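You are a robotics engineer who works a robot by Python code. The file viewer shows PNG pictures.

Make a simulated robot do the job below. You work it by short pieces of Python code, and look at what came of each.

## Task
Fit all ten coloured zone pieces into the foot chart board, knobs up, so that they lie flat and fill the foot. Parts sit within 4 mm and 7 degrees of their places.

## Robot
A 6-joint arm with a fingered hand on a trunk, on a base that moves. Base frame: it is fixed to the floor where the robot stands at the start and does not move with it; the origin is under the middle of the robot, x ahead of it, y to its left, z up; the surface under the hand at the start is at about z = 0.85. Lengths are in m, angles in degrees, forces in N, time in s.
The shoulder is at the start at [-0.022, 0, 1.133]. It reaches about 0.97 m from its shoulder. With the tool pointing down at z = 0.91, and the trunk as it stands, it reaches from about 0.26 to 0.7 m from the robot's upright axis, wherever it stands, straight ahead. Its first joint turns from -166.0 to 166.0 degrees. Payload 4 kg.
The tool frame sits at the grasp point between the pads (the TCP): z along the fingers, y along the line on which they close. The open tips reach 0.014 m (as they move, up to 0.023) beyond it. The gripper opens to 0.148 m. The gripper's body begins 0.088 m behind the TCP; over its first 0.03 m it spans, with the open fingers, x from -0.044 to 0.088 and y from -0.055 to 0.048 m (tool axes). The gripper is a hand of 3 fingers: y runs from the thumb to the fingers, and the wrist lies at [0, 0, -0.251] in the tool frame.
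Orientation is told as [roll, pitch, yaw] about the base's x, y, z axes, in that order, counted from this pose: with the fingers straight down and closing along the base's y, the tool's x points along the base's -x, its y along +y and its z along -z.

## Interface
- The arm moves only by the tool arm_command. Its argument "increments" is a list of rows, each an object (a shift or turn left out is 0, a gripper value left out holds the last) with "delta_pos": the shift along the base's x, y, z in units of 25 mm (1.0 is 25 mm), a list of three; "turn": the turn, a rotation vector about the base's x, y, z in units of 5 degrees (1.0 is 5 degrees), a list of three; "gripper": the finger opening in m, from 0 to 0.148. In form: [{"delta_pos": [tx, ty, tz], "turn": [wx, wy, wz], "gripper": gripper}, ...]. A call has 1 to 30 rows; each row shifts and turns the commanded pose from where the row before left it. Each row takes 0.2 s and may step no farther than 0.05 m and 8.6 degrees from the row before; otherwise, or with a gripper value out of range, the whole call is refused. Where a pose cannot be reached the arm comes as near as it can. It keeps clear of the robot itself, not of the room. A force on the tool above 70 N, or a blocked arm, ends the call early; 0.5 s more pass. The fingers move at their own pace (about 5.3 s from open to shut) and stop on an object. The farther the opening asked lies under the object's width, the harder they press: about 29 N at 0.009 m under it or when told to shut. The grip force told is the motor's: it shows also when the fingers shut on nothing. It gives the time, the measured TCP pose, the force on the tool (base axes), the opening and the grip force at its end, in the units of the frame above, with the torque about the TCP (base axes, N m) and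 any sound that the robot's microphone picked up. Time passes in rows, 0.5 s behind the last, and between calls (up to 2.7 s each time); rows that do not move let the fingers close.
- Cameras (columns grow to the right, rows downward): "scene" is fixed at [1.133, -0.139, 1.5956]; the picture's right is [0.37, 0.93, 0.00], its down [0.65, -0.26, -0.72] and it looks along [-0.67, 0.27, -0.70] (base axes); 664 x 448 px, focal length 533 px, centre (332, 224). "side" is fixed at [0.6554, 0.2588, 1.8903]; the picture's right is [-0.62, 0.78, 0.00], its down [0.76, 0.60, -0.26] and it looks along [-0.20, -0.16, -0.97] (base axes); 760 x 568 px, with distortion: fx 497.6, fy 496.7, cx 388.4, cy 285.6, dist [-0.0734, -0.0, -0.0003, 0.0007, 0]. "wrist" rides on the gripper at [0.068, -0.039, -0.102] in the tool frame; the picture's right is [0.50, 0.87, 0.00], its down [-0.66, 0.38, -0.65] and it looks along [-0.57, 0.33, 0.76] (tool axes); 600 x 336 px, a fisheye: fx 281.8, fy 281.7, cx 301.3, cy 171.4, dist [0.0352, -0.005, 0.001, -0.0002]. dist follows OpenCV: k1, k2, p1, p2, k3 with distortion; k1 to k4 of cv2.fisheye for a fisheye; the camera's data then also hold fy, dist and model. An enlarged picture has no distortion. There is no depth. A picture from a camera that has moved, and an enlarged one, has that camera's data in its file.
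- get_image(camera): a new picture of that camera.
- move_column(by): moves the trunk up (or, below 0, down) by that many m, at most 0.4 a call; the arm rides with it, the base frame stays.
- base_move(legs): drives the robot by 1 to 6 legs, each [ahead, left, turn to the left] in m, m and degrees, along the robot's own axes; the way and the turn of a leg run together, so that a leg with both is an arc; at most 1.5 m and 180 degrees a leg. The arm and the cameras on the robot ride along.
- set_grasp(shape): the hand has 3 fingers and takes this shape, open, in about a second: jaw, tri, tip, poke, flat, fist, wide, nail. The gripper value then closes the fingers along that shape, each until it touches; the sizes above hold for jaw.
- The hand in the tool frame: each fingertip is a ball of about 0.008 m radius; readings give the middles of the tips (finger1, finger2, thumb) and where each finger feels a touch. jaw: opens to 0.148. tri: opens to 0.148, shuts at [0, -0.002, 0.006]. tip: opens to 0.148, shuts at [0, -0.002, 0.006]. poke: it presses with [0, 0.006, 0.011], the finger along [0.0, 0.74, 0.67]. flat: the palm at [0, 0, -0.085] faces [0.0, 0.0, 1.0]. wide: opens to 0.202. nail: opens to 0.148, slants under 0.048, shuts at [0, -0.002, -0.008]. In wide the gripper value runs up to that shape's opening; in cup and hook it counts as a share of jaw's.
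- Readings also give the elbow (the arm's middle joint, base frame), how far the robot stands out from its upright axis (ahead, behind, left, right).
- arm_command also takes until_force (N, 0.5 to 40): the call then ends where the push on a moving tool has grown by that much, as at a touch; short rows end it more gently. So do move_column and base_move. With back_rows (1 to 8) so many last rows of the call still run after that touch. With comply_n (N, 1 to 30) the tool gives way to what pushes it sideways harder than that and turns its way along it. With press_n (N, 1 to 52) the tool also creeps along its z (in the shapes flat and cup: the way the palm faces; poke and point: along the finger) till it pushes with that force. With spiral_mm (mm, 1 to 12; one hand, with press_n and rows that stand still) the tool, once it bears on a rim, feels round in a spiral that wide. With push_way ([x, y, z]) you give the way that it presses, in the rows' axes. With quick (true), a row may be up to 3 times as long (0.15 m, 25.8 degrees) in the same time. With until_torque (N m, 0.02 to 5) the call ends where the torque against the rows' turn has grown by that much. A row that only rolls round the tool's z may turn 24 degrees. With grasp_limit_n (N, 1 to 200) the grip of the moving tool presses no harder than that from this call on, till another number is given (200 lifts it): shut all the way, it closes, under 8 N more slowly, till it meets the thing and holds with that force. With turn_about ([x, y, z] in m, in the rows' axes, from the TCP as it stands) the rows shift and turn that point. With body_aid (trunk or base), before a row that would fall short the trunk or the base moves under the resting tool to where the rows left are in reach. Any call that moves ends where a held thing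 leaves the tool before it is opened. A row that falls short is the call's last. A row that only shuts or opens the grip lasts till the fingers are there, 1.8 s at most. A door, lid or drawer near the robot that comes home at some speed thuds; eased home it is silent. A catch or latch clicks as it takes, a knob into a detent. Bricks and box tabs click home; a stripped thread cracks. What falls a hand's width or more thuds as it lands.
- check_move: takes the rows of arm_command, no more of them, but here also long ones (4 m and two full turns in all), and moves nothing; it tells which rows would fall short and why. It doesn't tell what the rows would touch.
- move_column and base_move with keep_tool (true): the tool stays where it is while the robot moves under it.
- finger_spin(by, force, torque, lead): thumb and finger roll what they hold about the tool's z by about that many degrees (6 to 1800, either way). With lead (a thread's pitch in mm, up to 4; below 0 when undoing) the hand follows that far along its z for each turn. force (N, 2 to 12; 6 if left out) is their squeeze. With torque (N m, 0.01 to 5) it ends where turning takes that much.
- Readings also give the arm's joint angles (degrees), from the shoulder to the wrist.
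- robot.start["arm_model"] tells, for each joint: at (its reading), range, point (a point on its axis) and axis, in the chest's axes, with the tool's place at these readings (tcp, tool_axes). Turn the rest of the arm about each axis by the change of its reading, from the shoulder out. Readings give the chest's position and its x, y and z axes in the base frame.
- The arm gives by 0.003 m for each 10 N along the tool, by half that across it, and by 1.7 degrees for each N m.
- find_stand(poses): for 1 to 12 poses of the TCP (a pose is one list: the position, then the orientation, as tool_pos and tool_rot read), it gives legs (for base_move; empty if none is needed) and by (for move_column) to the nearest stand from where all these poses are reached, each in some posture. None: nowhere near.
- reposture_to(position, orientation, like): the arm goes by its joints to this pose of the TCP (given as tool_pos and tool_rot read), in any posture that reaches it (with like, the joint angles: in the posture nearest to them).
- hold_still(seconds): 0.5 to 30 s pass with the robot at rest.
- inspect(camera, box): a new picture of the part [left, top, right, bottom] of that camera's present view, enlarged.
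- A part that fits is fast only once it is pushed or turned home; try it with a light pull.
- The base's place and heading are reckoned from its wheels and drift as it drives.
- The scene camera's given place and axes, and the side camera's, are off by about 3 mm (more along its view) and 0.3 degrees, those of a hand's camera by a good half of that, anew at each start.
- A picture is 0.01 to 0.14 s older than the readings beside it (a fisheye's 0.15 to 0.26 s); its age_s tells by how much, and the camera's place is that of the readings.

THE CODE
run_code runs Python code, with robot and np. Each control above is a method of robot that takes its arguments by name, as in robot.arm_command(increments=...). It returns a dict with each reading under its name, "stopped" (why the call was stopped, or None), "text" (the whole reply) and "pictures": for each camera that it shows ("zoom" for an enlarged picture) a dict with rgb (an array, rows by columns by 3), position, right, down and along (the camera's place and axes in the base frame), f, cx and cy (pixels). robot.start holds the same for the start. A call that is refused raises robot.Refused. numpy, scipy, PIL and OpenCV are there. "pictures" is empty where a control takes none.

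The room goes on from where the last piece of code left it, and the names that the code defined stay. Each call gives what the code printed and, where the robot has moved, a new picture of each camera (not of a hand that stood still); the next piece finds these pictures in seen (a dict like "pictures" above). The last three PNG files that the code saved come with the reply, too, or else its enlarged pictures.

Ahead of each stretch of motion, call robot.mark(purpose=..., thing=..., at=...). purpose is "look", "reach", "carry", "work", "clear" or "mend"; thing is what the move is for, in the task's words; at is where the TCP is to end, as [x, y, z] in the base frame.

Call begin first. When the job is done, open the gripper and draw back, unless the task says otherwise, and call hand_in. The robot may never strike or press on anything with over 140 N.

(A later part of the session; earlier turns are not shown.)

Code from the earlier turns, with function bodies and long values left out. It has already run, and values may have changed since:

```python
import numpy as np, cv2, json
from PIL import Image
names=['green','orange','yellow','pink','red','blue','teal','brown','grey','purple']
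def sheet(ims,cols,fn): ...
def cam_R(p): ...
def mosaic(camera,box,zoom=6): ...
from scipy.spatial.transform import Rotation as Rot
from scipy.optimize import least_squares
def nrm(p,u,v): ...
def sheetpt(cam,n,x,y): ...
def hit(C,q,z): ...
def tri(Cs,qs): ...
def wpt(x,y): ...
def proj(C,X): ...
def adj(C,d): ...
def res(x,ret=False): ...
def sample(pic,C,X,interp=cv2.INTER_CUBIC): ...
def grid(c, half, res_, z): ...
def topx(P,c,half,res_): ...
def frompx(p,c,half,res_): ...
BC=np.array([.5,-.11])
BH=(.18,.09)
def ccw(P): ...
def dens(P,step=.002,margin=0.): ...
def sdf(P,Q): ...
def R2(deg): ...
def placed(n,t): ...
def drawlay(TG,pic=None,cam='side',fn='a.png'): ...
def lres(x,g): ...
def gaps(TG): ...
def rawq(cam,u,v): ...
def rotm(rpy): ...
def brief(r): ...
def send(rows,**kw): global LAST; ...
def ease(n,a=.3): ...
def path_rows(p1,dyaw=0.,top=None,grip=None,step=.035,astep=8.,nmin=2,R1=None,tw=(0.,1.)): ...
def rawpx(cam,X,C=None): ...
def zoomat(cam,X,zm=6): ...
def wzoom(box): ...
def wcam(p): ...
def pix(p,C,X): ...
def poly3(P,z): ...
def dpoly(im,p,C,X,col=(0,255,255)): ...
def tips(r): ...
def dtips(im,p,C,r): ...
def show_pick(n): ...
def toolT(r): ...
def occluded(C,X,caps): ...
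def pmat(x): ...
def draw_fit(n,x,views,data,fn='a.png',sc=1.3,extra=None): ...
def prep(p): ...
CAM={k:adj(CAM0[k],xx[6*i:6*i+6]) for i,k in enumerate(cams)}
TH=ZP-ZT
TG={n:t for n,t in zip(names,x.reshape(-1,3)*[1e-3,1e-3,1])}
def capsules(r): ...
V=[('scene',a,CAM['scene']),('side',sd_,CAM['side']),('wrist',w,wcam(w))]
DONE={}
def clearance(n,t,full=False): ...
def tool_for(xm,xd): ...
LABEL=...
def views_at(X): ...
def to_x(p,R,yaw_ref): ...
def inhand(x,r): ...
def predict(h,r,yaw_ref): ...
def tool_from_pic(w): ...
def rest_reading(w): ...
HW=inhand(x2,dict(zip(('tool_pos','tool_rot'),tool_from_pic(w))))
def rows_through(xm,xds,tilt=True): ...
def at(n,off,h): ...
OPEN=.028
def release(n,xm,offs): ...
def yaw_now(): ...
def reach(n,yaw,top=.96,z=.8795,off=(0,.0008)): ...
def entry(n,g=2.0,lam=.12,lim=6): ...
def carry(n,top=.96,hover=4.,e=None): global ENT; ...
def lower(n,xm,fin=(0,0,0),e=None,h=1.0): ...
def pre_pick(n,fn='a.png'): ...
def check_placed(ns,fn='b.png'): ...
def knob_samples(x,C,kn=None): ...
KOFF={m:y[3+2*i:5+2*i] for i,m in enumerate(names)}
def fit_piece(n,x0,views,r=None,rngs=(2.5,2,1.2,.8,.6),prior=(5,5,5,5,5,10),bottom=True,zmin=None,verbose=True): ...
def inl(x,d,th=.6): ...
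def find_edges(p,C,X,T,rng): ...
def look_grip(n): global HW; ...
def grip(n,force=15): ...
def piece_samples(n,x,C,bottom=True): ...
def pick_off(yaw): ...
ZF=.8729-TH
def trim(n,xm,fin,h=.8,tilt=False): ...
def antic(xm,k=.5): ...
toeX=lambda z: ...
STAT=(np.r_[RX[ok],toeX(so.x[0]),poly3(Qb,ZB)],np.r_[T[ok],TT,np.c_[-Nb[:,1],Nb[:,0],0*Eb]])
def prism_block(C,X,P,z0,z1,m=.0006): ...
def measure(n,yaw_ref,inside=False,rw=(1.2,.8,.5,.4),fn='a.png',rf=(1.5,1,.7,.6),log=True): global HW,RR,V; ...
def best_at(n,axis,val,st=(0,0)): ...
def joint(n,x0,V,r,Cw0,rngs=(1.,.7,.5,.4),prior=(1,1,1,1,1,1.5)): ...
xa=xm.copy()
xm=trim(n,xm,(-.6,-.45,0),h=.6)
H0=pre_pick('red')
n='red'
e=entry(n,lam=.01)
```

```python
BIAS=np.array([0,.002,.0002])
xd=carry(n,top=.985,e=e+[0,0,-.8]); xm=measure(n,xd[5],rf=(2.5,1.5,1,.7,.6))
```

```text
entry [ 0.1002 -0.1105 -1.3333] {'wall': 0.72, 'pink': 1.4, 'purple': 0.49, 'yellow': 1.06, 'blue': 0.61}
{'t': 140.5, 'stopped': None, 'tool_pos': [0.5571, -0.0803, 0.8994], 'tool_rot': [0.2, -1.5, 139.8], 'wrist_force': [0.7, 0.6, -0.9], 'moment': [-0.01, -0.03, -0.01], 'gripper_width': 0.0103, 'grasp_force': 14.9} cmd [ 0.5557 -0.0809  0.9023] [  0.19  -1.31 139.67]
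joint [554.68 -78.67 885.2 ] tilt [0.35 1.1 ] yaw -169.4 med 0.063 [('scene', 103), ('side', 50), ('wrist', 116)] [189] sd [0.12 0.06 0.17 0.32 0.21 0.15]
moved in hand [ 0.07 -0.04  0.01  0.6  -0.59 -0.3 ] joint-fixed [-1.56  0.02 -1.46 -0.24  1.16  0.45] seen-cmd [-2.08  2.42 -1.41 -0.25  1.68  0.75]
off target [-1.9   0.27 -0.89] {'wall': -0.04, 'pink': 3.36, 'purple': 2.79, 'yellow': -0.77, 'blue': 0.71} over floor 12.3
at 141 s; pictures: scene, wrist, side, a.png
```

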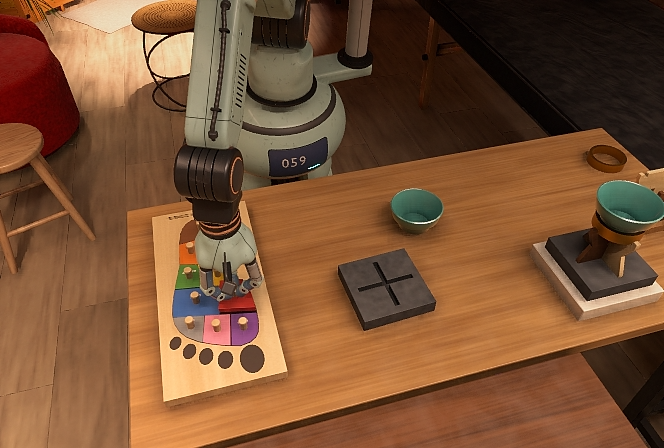

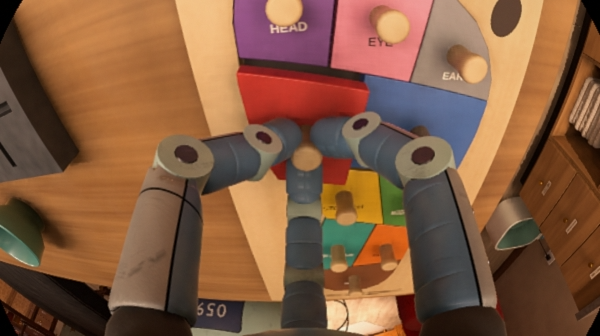

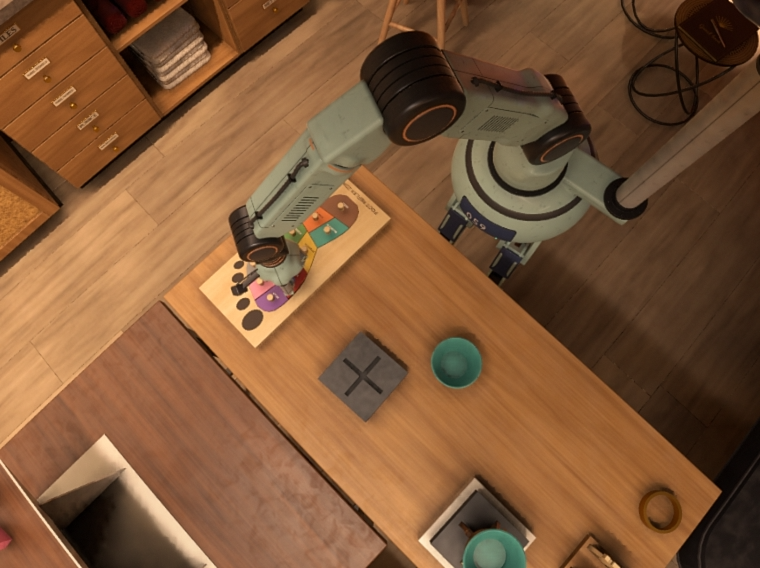

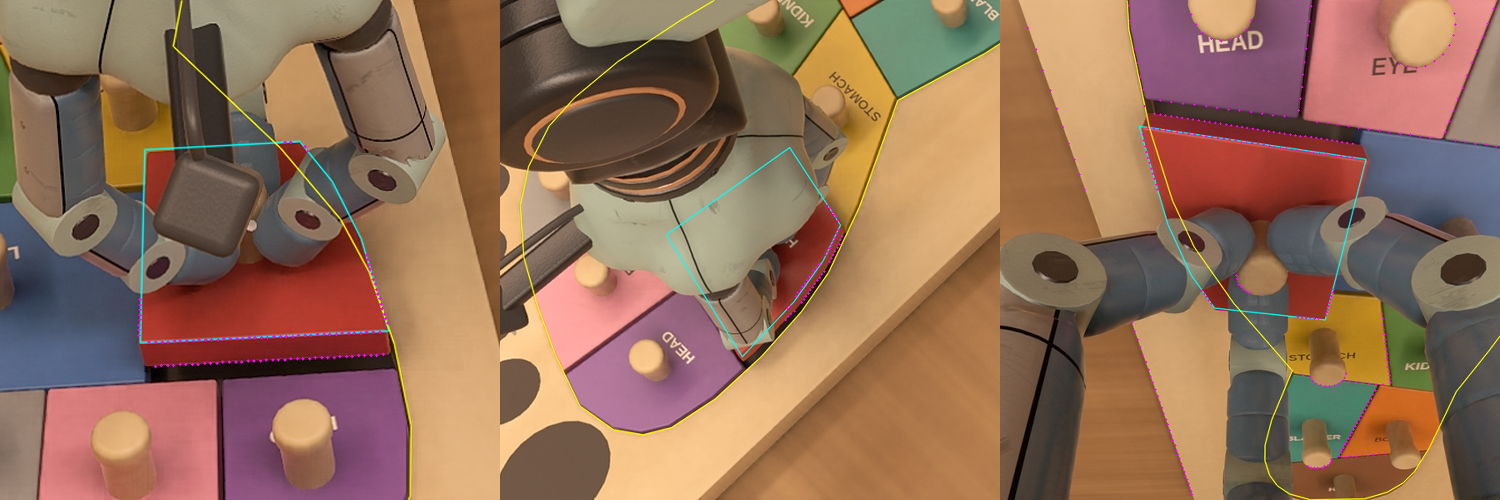

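```python
xw_=predict(HW,RR,xm[5]); Cw=wcam(V[2][1])
for dx,dz in[(-1,-1),(0,0),(1,1),(2,2),(1,0),(0,1)]:
    xf=np.r_[xm[:3]+[dx/1000,0,dz/1000],xw_[3:]]
    xj,Cj,dj=joint(n,xf,V,dict(RR,tool_pos=RR['tool_pos']+xf[:3]-xw_[:3]),(Cw[0]+xf[:3]-xw_[:3],Cw[1]),rngs=(1.2,1,.7,.5,.4,.4))
    print('  ',[round(inl(xj,[d if d[0]!='wrist' else (d[0],d[1],Cj)+d[3:]],.4),1) for d in dj[:3]])
draw_fit(n,xm,V[1:],[], 'a.png',sc=1.8)
```

```text
joint [554.47 -78.69 884.84] tilt [0.14 1.03] yaw -169.3 med 0.052 [('scene', 103), ('side', 41), ('wrist', 117)] [182] sd [0.1  0.06 0.15 0.34 0.2  0.15]
   [57.8, 16.4, 62.2]
joint [554.51 -78.68 884.92] tilt [0.22 1.03] yaw -169.32 med 0.055 [('scene', 103), ('side', 44), ('wrist', 117)] [181] sd [0.1  0.06 0.15 0.33 0.2  0.15]
   [56.6, 11.6, 53.2]
joint [554.61 -78.68 885.09] tilt [0.32 1.06] yaw -169.38 med 0.06 [('scene', 103), ('side', 50), ('wrist', 119)] [182] sd [0.11 0.06 0.16 0.32 0.21 0.15]
   [53.4, 13.6, 42.2]
joint [554.77 -78.66 885.31] tilt [0.41 1.07] yaw -169.45 med 0.061 [('scene', 103), ('side', 50), ('wrist', 114)] [190] sd [0.13 0.06 0.18 0.32 0.21 0.15]
   [51.2, 8.4, 39.2]
joint [554.55 -78.69 884.98] tilt [0.23 1.04] yaw -169.34 med 0.057 [('scene', 103), ('side', 47), ('wrist', 118)] [183] sd [0.11 0.06 0.15 0.33 0.2  0.15]
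   [55.2, 12.8, 50.2]
joint [554.57 -78.67 885.03] tilt [0.29 1.07] yaw -169.36 med 0.057 [('scene', 105), ('side', 47), ('wrist', 118)] [179] sd [0.11 0.06 0.15 0.33 0.21 0.15]
   [52.4, 12.2, 41.2]
at 141 s; pictures: a.png
```

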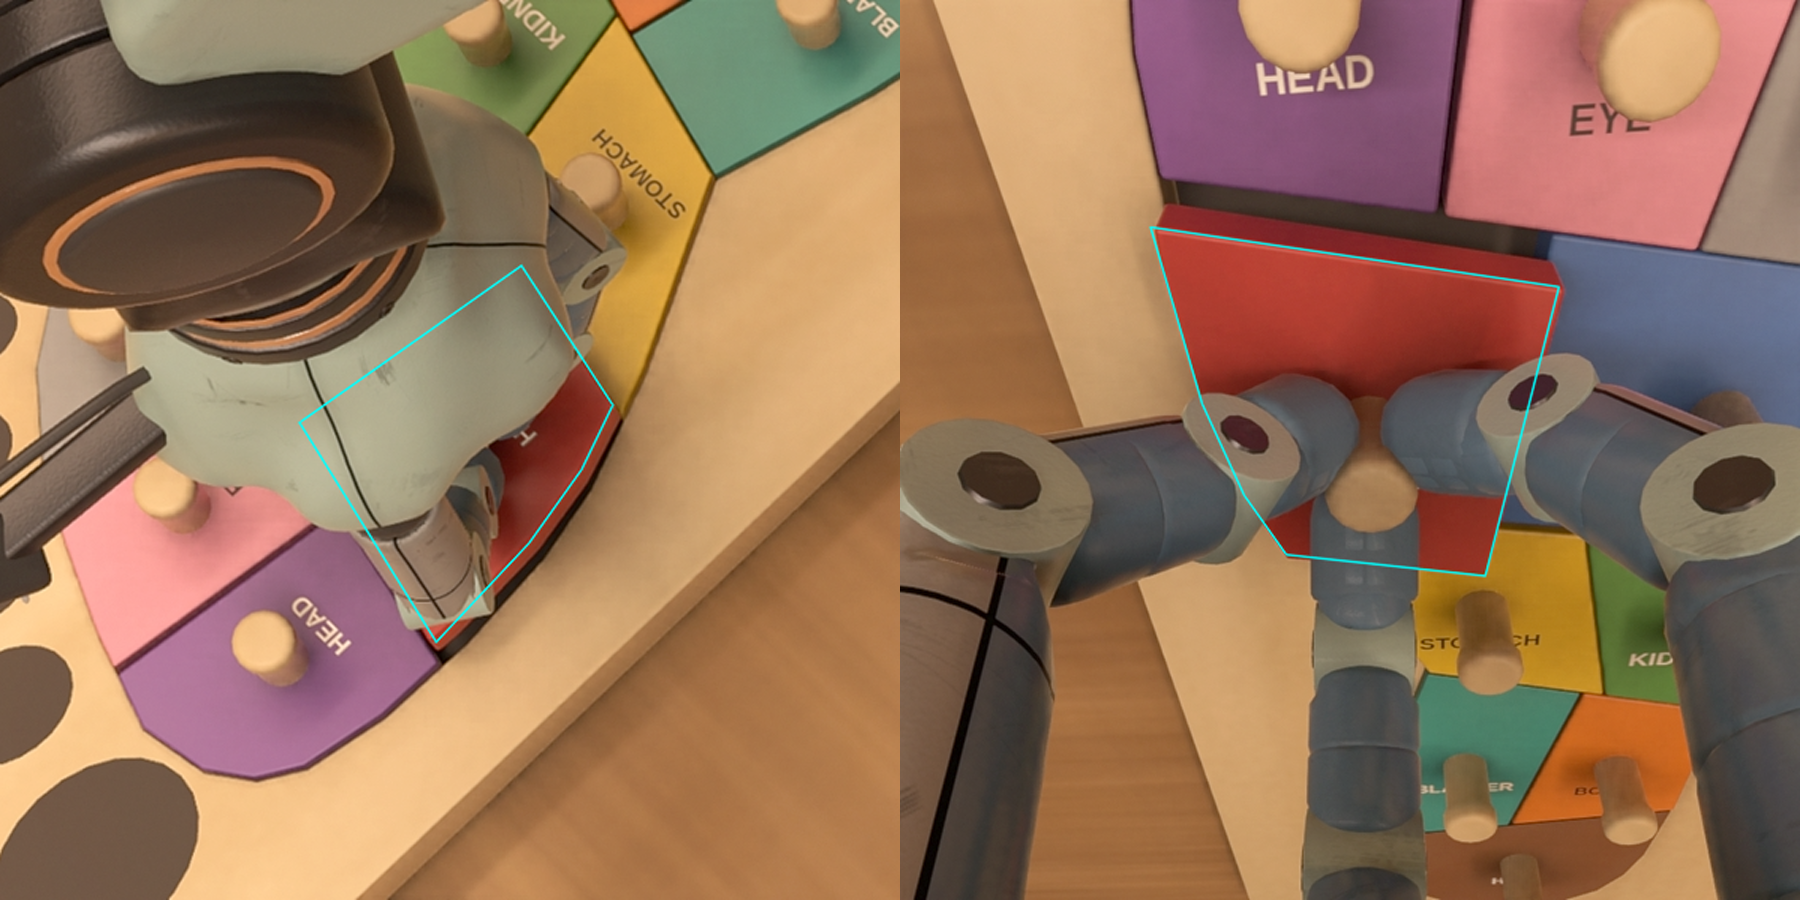

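```python
xm=np.array([.55447+.0004,-.07869,.88484+.0002,.1,.8,-169.3]); BIAS=np.array([-.0019,.0024,-.0014])
xm=trim(n,xm,(0,-.12,-.5),h=11,tilt=True)
if min(clearance(n,xm[[0,1,5]]).values())>.25:
    lower(n,xm,fin=(0,-.1,-.4),e=(0,-.12,-.5),h=.8); xm=measure(n,xm[5],inside=True)
```

```text
{'t': 141.1, 'stopped': None, 'tool_pos': [0.5585, -0.0804, 0.9006], 'tool_rot': [-0.2, -0.5, 140.2], 'wrist_force': [-0.2, -0.1, -1.1], 'moment': [0.0, -0.03, -0.02], 'gripper_width': 0.0101, 'grasp_force': 14.7} cmd [ 0.5572 -0.0812  0.9012] [ -0.25  -0.64 139.96]
joint [556.06 -77.5  882.67] tilt [-0.41  0.87] yaw -169.47 med 0.04 [('scene', 80), ('side', 45), ('wrist', 135)] [134] sd [0.15 0.08 0.17 0.29 0.2  0.14]
moved in hand [-0.06 -0.12 -0.08 -0.65  0.54 -0.12] joint-fixed [-0.91 -0.32 -0.53 -0.29  1.2   0.14] seen-cmd [-2.34  4.06 -2.74 -0.27  1.71  0.51]
off target [-0.52  1.43 -0.95] {'wall': -0.8, 'pink': 2.43, 'purple': 1.8, 'yellow': 0.22, 'blue': 2.14} over floor 9.77
at 141 s; pictures: scene, wrist, side, a.png
```

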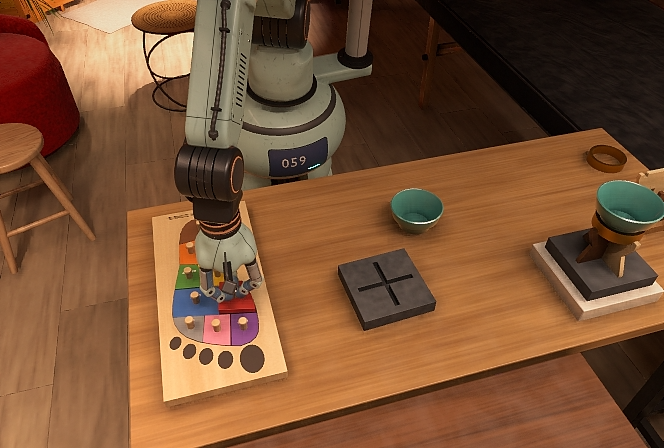

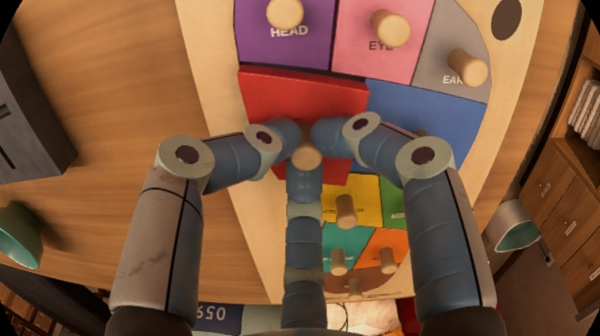

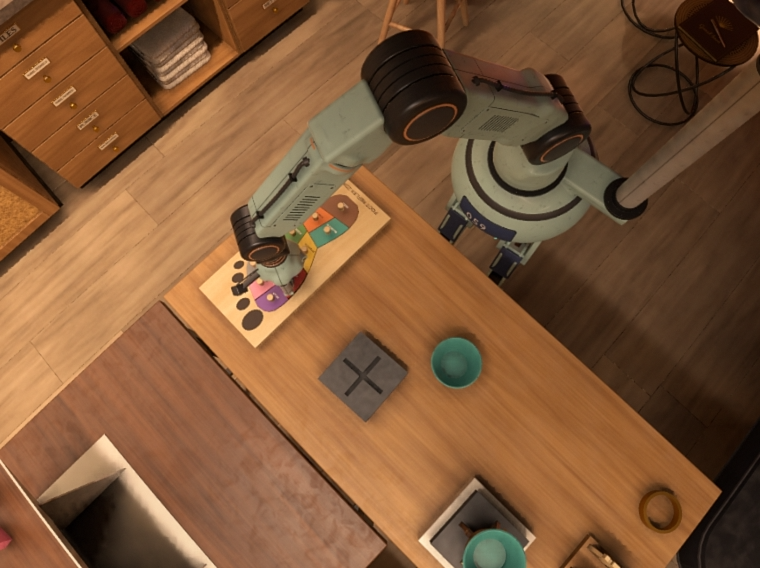

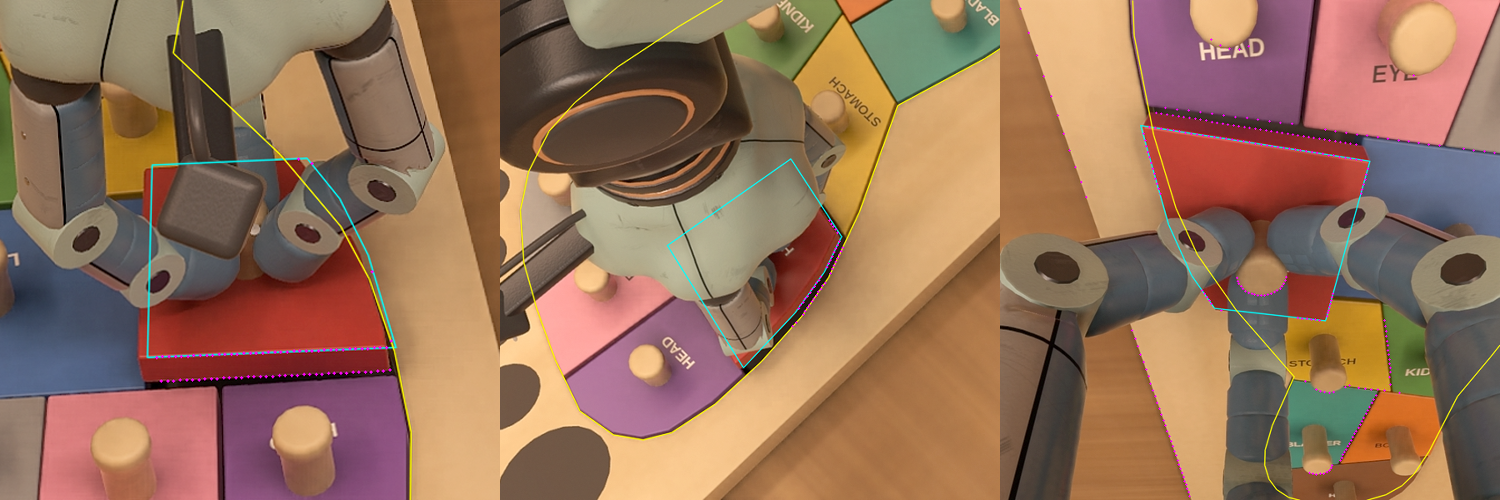

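```python
import io,contextlib
def refit(n,xg,starts=((0,0,0),(0,-1,0),(0,1,0),(1,0,1),(-1,0,-1),(1,-1,1),(-1,-1,-1),(1,0,0),(-1,0,0))):
    xw_=predict(HW,RR,xg[5]); Cw=wcam(V[2][1]); c=[]
    for d in starts:
        xf=np.r_[xg[:3]+np.array(d)/1000,xw_[3:]]
        with contextlib.redirect_stdout(io.StringIO()):
            xj,Cj,dj=joint(n,xf,V,dict(RR,tool_pos=RR['tool_pos']+xf[:3]-xw_[:3]),(Cw[0]+xf[:3]-xw_[:3],Cw[1]),rngs=(1.2,1,.7,.5,.4,.4))
        sc=[round(inl(xj,[d if d[0]!='wrist' else (d[0],d[1],Cj)+d[3:]],.6),1) for d in dj if d[2] is not None]+[.4*len(dj[-1][3])]
        print((xj*[1000,1000,1000,1,1,1]).round(2),np.round(sc,1)); c.append((sum(sc),xj,Cj,dj))
    _,xj,Cj,dj=max(c,key=lambda t:t[0]); V[2]=('wrist',V[2][1],Cj); draw_fit(n,xj,V,dj,'a.png',sc=1.2)
    t=xj[[0,1,5]]; print('off target',((t-TG[n])*[1000,1000,1]).round(2),clearance(n,t),'over floor',round((xj[2]-TH-ZF)*1000,2)); return xj
xm=refit(n,at(n,(-.3,-.1,-.5),10.7))
```

```text
[ 556.23  -79.65  883.79    0.3     0.4  -170.02] [ 54.2  18.  121.2  70. ]
[ 556.21  -79.7   883.9     0.03    0.47 -170.12] [ 40.4  19.2 111.2  67.2]
[ 555.61  -77.67  882.3    -0.59    1.19 -169.32] [49.6 26.8 81.2 60.8]
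[ 556.39  -79.36  884.96    0.26    0.04 -169.93] [ 33.   19.2 124.2  75.2]
[ 556.04  -79.7   883.59    0.31    0.44 -170.01] [ 52.6  15.4 118.2  68.4]
[ 557.45  -79.36  885.09    0.07    0.12 -170.  ] [ 49.8   8.4 108.2  64.4]
[ 556.05  -79.76  883.59    0.34    0.39 -170.04] [ 59.2  18.4 120.2  66.4]
[ 557.32  -79.35  884.92    0.06    0.14 -169.97] [ 48.8  10.  116.2  65.6]
[ 556.17  -79.67  883.73    0.26    0.4  -170.  ] [ 54.4  18.  116.2  69.6]
off target [-0.54 -0.82 -1.52] {'wall': 1.16, 'pink': 1.8, 'purple': 0.78, 'yellow': 0.54, 'blue': -0.31} over floor 10.69
at 141 s; pictures: a.png
```

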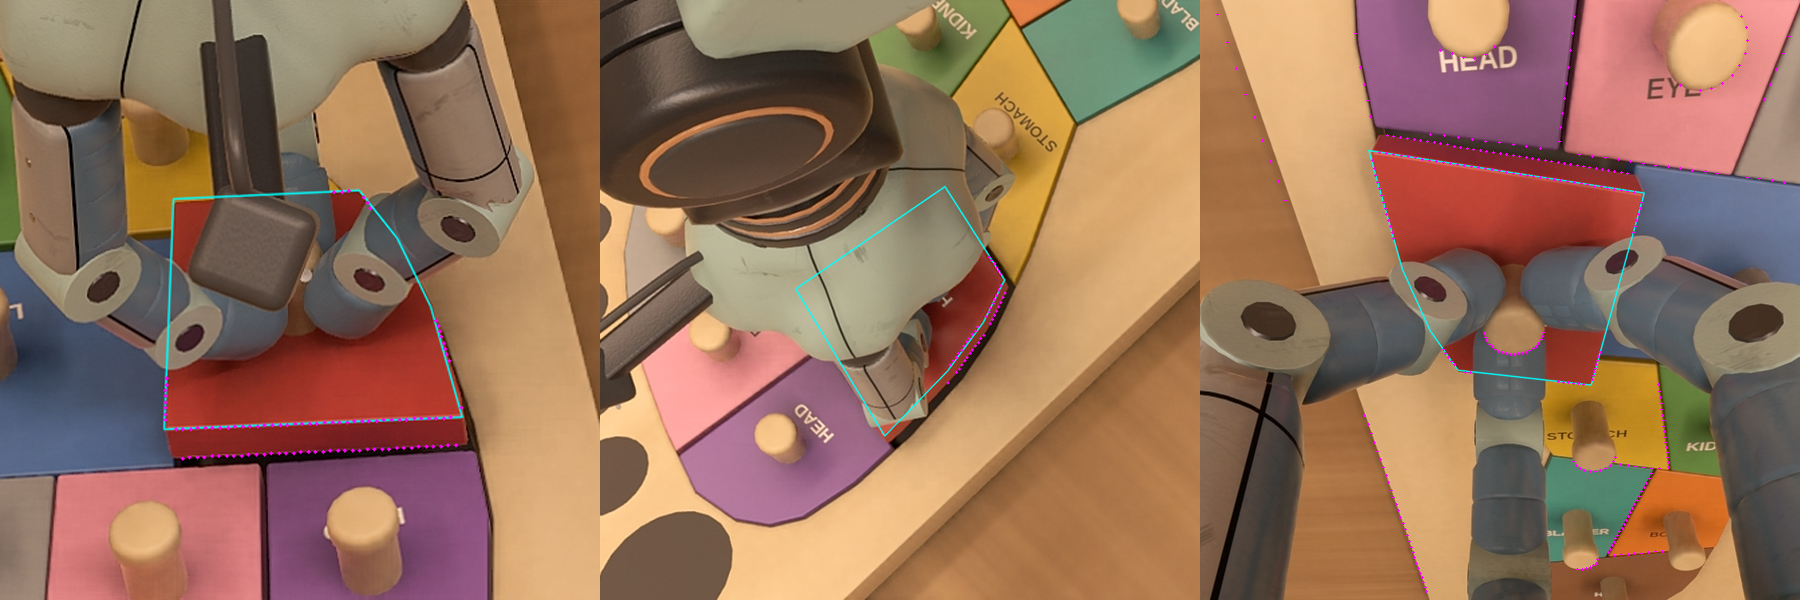

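```python
def static_set(C,r,x,n):
    fc,bc=capsules(r); knd={m:(np.r_[t[:2],.875],np.r_[t[:2],.89],.0085) for m,t in DONE.items() if m!=n}; kn=list(knd.values())
    X,T=STAT; v=~occluded(C,X,kn)
    for m,tm in DONE.items():
        if m!=n: v&=~prism_block(C,X,placed(m,tm),ZF,ZF+TH,.001)
    Xs,Ts=[X[v]],[T[v]]
    for m,tm in DONE.items():
        if m==n: continue
        xm_=np.r_[tm[:2],ZF+TH,0,0,tm[2]]; Rm=pmat(xm_); Q,T,wt=piece_samples(m,xm_,C,False); Q,T=Q[wt==1],T[wt==1]
        X=Q@Rm.T+xm_[:3]; v=~occluded(C,X,kn); Xs.append(X[v]); Ts.append((T@Rm.T)[v])
        Q,T=knob_samples(xm_,C); X=(Q+np.r_[KOFF[m],0])@Rm.T+xm_[:3]; v=~occluded(C,X,[c for k,c in knd.items() if k!=m]); Xs.append(X[v]); Ts.append((T@Rm.T)[v])
    X,T=np.concatenate(Xs),np.concatenate(Ts); v=(((X-C[0])@C[1].T)[:,2]>.02); X,T=X[v],T[v]
    v=~occluded(C,X,[(a_,b_,rad+.001) for a_,b_,rad in fc])&~prism_block(C,X,placed(n,x[[0,1,5]]),x[2]-TH,x[2],.001)
    return X[v],T[v]
def locate(ws,C0,r,x,n,rngs=(2.5,2,1.5,1,.7,.5,.5)):
    piv=x[:3]; X,T=static_set(C0,r,x,n); d=np.zeros(6)
    def camw(d):
        dR=Rot.from_rotvec(np.radians(d[3:])).as_matrix(); return (piv+dR@(C0[0]-piv)+d[:3]*1e-3,C0[1]@dR.T)
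    for rng in rngs:
        st=[]
        for p in ws:
            U,nn,ok,sc=find_edges(p,camw(d),X,T,rng); st.append((p,X[ok],U[ok],nn[ok],1/sc[ok]))
        f=lambda d: np.concatenate([((pix(p,camw(d),X)-U)*nn).sum(1)*w_ for p,X,U,nn,w_ in st]+[.1*d])
        so=least_squares(f,d,loss='cauchy',f_scale=max(.15,rng/3)); d=so.x
    return camw(d),d,int((np.abs(so.fun)<.15).sum()),st
ws=[V[2][1],wzoom([330,0,540,170]),wzoom([150,0,330,150])]
xw_,dw=fit_piece(n,predict(HW,RR,xm[5]),[('wrist',p,wcam(p)) for p in [wzoom([215,45,395,215])]],RR,rngs=(1,.6,.4,.3),prior=(2,2,2,2,2,3)); Cw=wcam(V[2][1]); cand=[]
for dd in[(0,0,0),(1.3,.4,1.3),(1.3,0,0),(0,0,1.3)]:
    sh=xm[:3]+np.array(dd)/1000-xw_[:3]; x_=np.r_[xw_[:3]+sh,xw_[3:]]
    C,d,k,st=locate(ws,(Cw[0]+sh,Cw[1]),dict(RR,tool_pos=RR['tool_pos']+sh),x_,n)
    xr=to_x(x_[:3]+d[:3]/1000,Rot.from_rotvec(np.radians(d[3:])).as_matrix()@pmat(xw_),xm[5]); print(k,(xr*[1000,1000,1000,1,1,1]).round(2)); cand.append((k,xr,C,st))
k,xr,C,st=max(cand,key=lambda t:t[0]); ims=[]
for p,X,U,nn,w_ in st:
    im=p['rgb'].copy()
    for u in pix(p,C,X): cv2.circle(im,tuple(np.round(u*16).astype(int).tolist()),16,(0,255,255),-1,cv2.LINE_AA,4)
    ims.append(im)
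sheet(ims,3,'a.png')
ims=[]
for x_ in (xm,xr):
    c=np.array([.557,-.068]); im=sample(V[1][1],CAM['side'],grid(c,(.045,.025),.0001,x_[2])).copy()
    for v in topx(dens(placed(n,x_[[0,1,5]]),.003)[0],c,(.045,.025),.0001): cv2.circle(im,tuple(np.round(v*16).astype(int).tolist()),24,(0,255,255),-1,cv2.LINE_AA,4)
    ims.append(im)
sheet(ims,2,'b.png')
```

```text
red pose [558.95 -82.14 883.64] tilt [-0.58 -0.74] yaw -169.68 med 0.016 n [('wrist', 134)] sd [0.12 0.06 0.18 0.29 0.21 0.13]
562 [ 556.6   -79.13  885.54   -0.35   -0.41 -170.  ]
552 [ 556.6   -79.13  885.54   -0.34   -0.41 -170.  ]
524 [ 556.62  -79.13  885.51   -0.35   -0.4  -170.01]
562 [ 556.6   -79.13  885.54   -0.35   -0.41 -170.  ]
at 141 s; pictures: a.png, b.png
```

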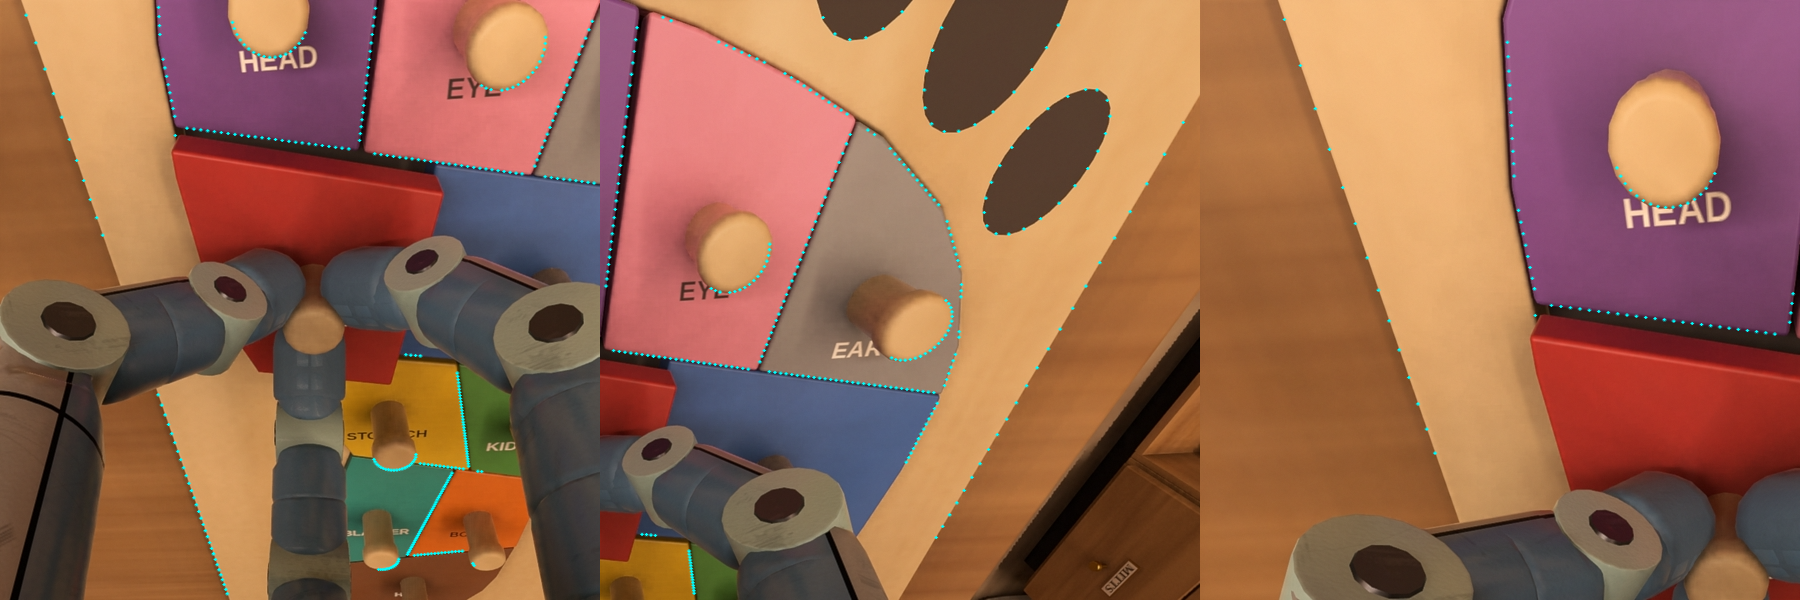

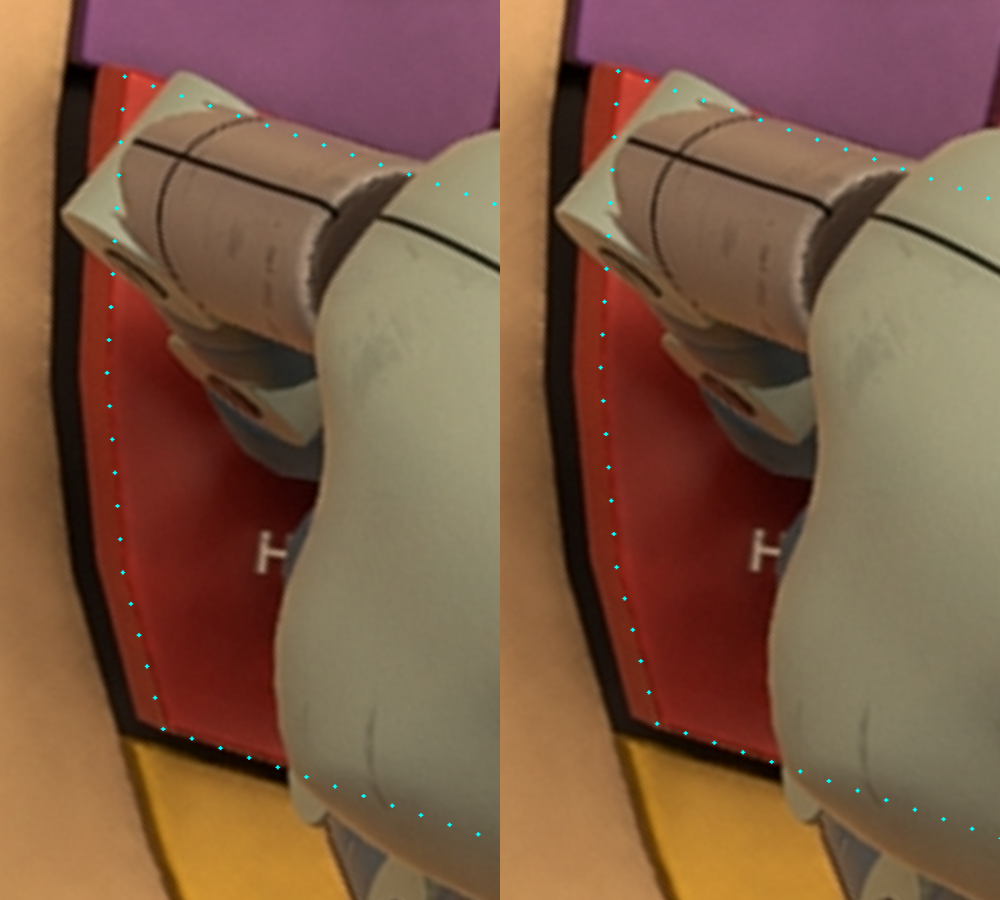

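```python
xm=np.array([.5565,-.0793,.8848,0,0,-170.0]); print(clearance(n,xm[[0,1,5]]))
lower(n,xm,fin=(.05,-.1,-.45),e=(.05,-.11,-.53),h=.8)
BIAS=np.array([-.0018,.0023,-.0006]); xm=measure(n,xm[5],inside=True)
```

```text
{'wall': 0.86, 'pink': 1.52, 'purple': 0.5, 'yellow': 0.88, 'blue': 0.25}
{'t': 142.3, 'stopped': None, 'tool_pos': [0.5592, -0.0792, 0.8898], 'tool_rot': [-0.1, -0.4, 141.1], 'wrist_force': [-0.5, 0.9, -0.1], 'moment': [-0.01, -0.01, -0.01], 'gripper_width': 0.01, 'grasp_force': 14.8} cmd [ 0.5574 -0.0809  0.8901] [ -0.25  -0.64 140.99]
joint [557.27 -78.65 874.66] tilt [-0.26  0.25] yaw -168.72 med 0.045 [('scene', 63), ('side', 24), ('wrist', 98)] [154] sd [0.18 0.06 0.2  0.31 0.2  0.13]
moved in hand [-0.26 -0.08  0.11 -0.22  0.64 -0.01] joint-fixed [ 0.43 -0.48  0.6   0.36 -0.25 -0.44] seen-cmd [-1.05  2.69  0.23  0.08  0.45  0.24]
off target [ 0.68  0.28 -0.2 ] {'wall': 0.31, 'pink': 0.81, 'purple': 0.74, 'yellow': 2.05, 'blue': 1.65} over floor 1.76
at 142 s; pictures: scene, wrist, side, a.png
```

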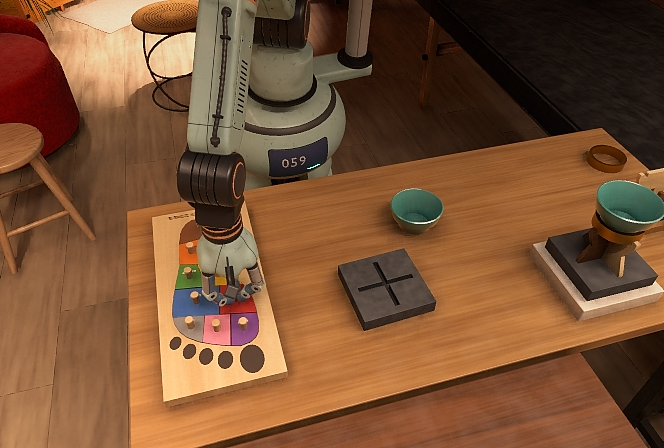

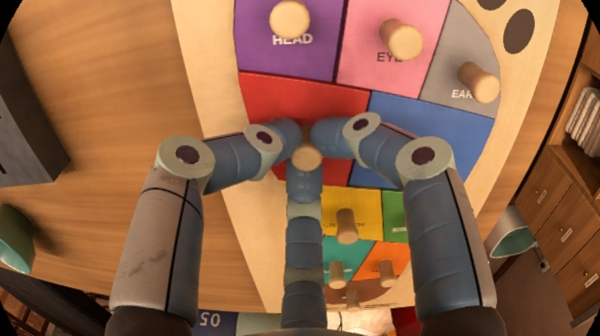

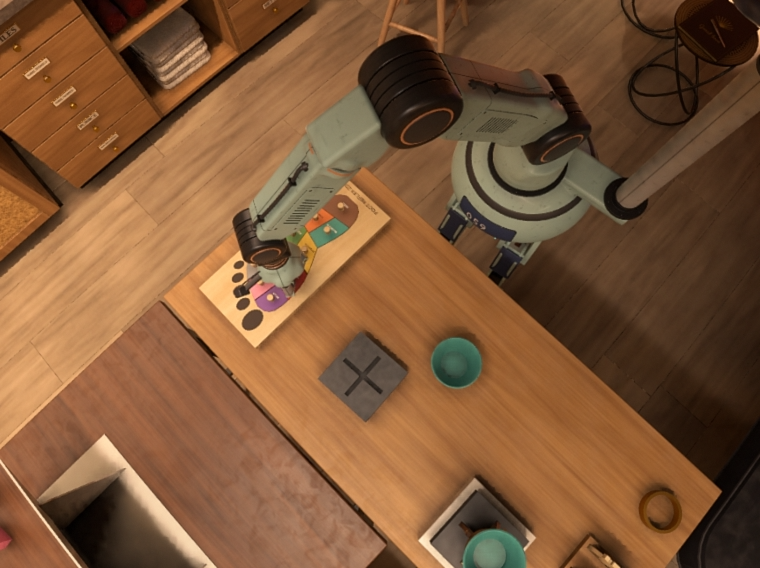

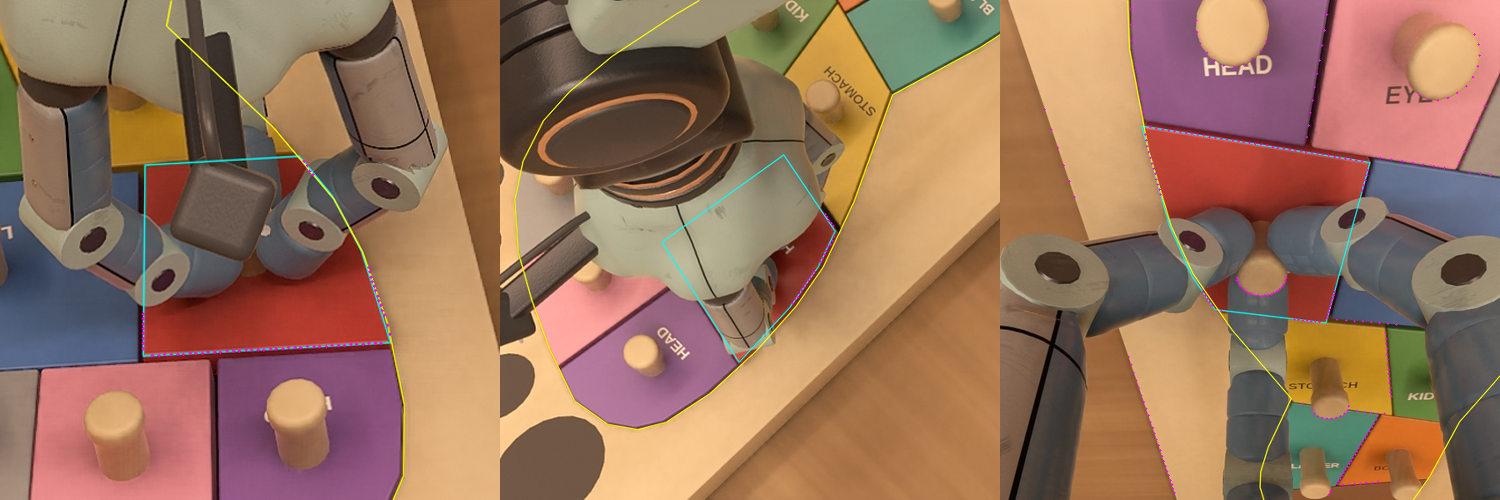

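```python
send([dict(delta_pos=[0,0,-.045])])
robot.mark(purpose='clear',thing=LABEL[n],at=[.48,.09,1.02])
send([dict(gripper=OPEN),dict(delta_pos=[0,0,.3]),dict(delta_pos=[0,0,.8]),dict(delta_pos=[0,0,1.0]),dict(delta_pos=[-.2,.4,1.0],gripper=.06),dict(delta_pos=[-.45,1.0,.8]),dict(delta_pos=[-.6,1.3,.55]),dict(delta_pos=[-.65,1.4,.4]),dict(delta_pos=[-.6,1.35,.25]),dict(delta_pos=[-.42,.95,.1]),dict(delta_pos=[-.18,.4,.04])])
DONE['red']=xm[[0,1,5]]
check_placed(names)
a=robot.inspect(camera='scene',box=[140,195,300,410])['pictures']['zoom']; Image.fromarray(a['rgb']).save('b.png')
MF={'side':mosaic('side',[200,160,400,350]),'scene':mosaic('scene',[150,190,290,390])}
sheet([sample(MF[k],CAM[k],grid(BC,BH,.0003,ZF+TH)) for k in('side','scene')],2,'a.png')
Image.fromarray(MF['scene']['rgb']).save('b.png')
```

```text
{'t': 142.9, 'stopped': None, 'tool_pos': [0.5592, -0.0793, 0.888], 'tool_rot': [-0.2, -0.4, 141.1], 'wrist_force': [-0.5, -0.2, -0.3], 'moment': [0.0, 0.01, 0.01], 'gripper_width': 0.01, 'grasp_force': 15.0} cmd [ 0.5574 -0.0809  0.889 ] [ -0.25  -0.64 140.99]
{'t': 146.2, 'stopped': None, 'tool_pos': [0.4807, 0.0918, 1.0189], 'tool_rot': [-0.1, -0.3, 141.1], 'wrist_force': [-0.2, 0.0, -0.1], 'moment': [0.0, -0.03, 0.0], 'gripper_width': 0.0597, 'grasp_force': 0.1} cmd [0.4799 0.0891 1.02  ] [ -0.25  -0.64 140.99]
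green pose [ 478.09 -142.05  873.16] tilt [-0.09  0.2 ] yaw 77.76 med 0.056 n [('scene', 142), ('side', 91)] sd [0.08 0.05 0.11 0.21 0.16 0.14]
   off [-0.87 -0.31  0.16] {'wall': 0.29, 'orange': 0.13, 'teal': 6.62, 'yellow': 1.12, 'blue': 2.53} top over board 2.11
orange pose [ 419.98 -126.78  873.26] tilt [-0.48  0.15] yaw -109.33 med 0.041 n [('scene', 136), ('side', 115)] sd [0.07 0.05 0.12 0.19 0.18 0.15]
   off [-0.39 -0.46 -0.01] {'wall': 0.23, 'brown': 1.22, 'green': 0.55, 'teal': 1.29, 'yellow': 0.74} top over board 2.21
yellow pose [492.02 -94.31 873.29] tilt [0.22 0.35] yaw -24.84 med 0.047 n [('scene', 116), ('side', 118)] sd [0.07 0.05 0.09 0.19 0.17 0.1 ]
   off [-0.93 -0.17  0.35] {'wall': 0.65, 'green': 1.12, 'orange': 0.75, 'teal': 1.01, 'blue': 2.43, 'red': 2.06} top over board 2.24
pink pose [ 603.79 -122.32  872.73] tilt [0.31 0.36] yaw 94.6 med 0.041 n [('scene', 103), ('side', 116)] sd [0.08 0.04 0.12 0.22 0.18 0.13]
   off [-0.03 -0.81 -0.45] {'wall': 0.19, 'grey': 0.87, 'purple': 1.64, 'blue': 0.38, 'red': 0.8} top over board 1.68
red pose [558.2  -78.45 873.98] tilt [0.16 0.16] yaw -168.82 med 0.094 n [('scene', 145), ('side', 149)] sd [0.06 0.05 0.11 0.23 0.19 0.12]
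   off [ 1.5   0.13 -0.33] {'wall': 0.45, 'pink': -0.01, 'purple': -0.16, 'yellow': 2.83, 'blue': 1.64} top over board 2.93
blue pose [ 536.46 -142.09  872.98] tilt [0.31 0.57] yaw 13.18 med 0.055 n [('scene', 142), ('side', 188)] sd [0.05 0.05 0.1  0.13 0.14 0.09]
   off [ 0.56 -0.53  0.14] {'wall': 0.26, 'green': 2.53, 'grey': 0.43, 'pink': 0.38, 'yellow': 2.43, 'red': 1.63} top over board 1.93
teal pose [427.7  -85.23 873.22] tilt [-0.19  0.4 ] yaw 40.15 med 0.045 n [('scene', 132), ('side', 80)] sd [0.16 0.04 0.18 0.21 0.16 0.13]
   off [-0.88  0.15  0.08] {'wall': 0.87, 'brown': 0.8, 'green': 6.69, 'orange': 1.26, 'yellow': 1.12} top over board 2.17
brown pose [367.13 -97.7  873.06] tilt [-0.25  0.6 ] yaw -72.57 med 0.068 n [('scene', 157), ('side', 76)] sd [0.12 0.06 0.14 0.18 0.15 0.19]
   off [-0.59  0.18  0.04] {'wall': 0.25, 'orange': 1.14, 'teal': 0.75} top over board 2.01
grey pose [ 583.59 -160.21  873.17] tilt [-0.2   0.07] yaw -35.35 med 0.052 n [('scene', 88), ('side', 90)] sd [0.09 0.06 0.13 0.21 0.22 0.14]
   off [-0.1  -0.66  0.13] {'wall': 0.38, 'pink': 0.78, 'blue': 0.42} top over board 2.12
purple pose [616.92 -81.51 873.19] tilt [-0.04  0.15] yaw -55.62 med 0.048 n [('scene', 116), ('side', 89)] sd [0.1  0.04 0.16 0.21 0.2  0.14]
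   off [ 0.48 -0.01 -0.54] {'wall': 0.56, 'pink': 1.98, 'red': 0.08} top over board 2.14
at 146 s; pictures: scene, wrist, side, a.png, b.png
```

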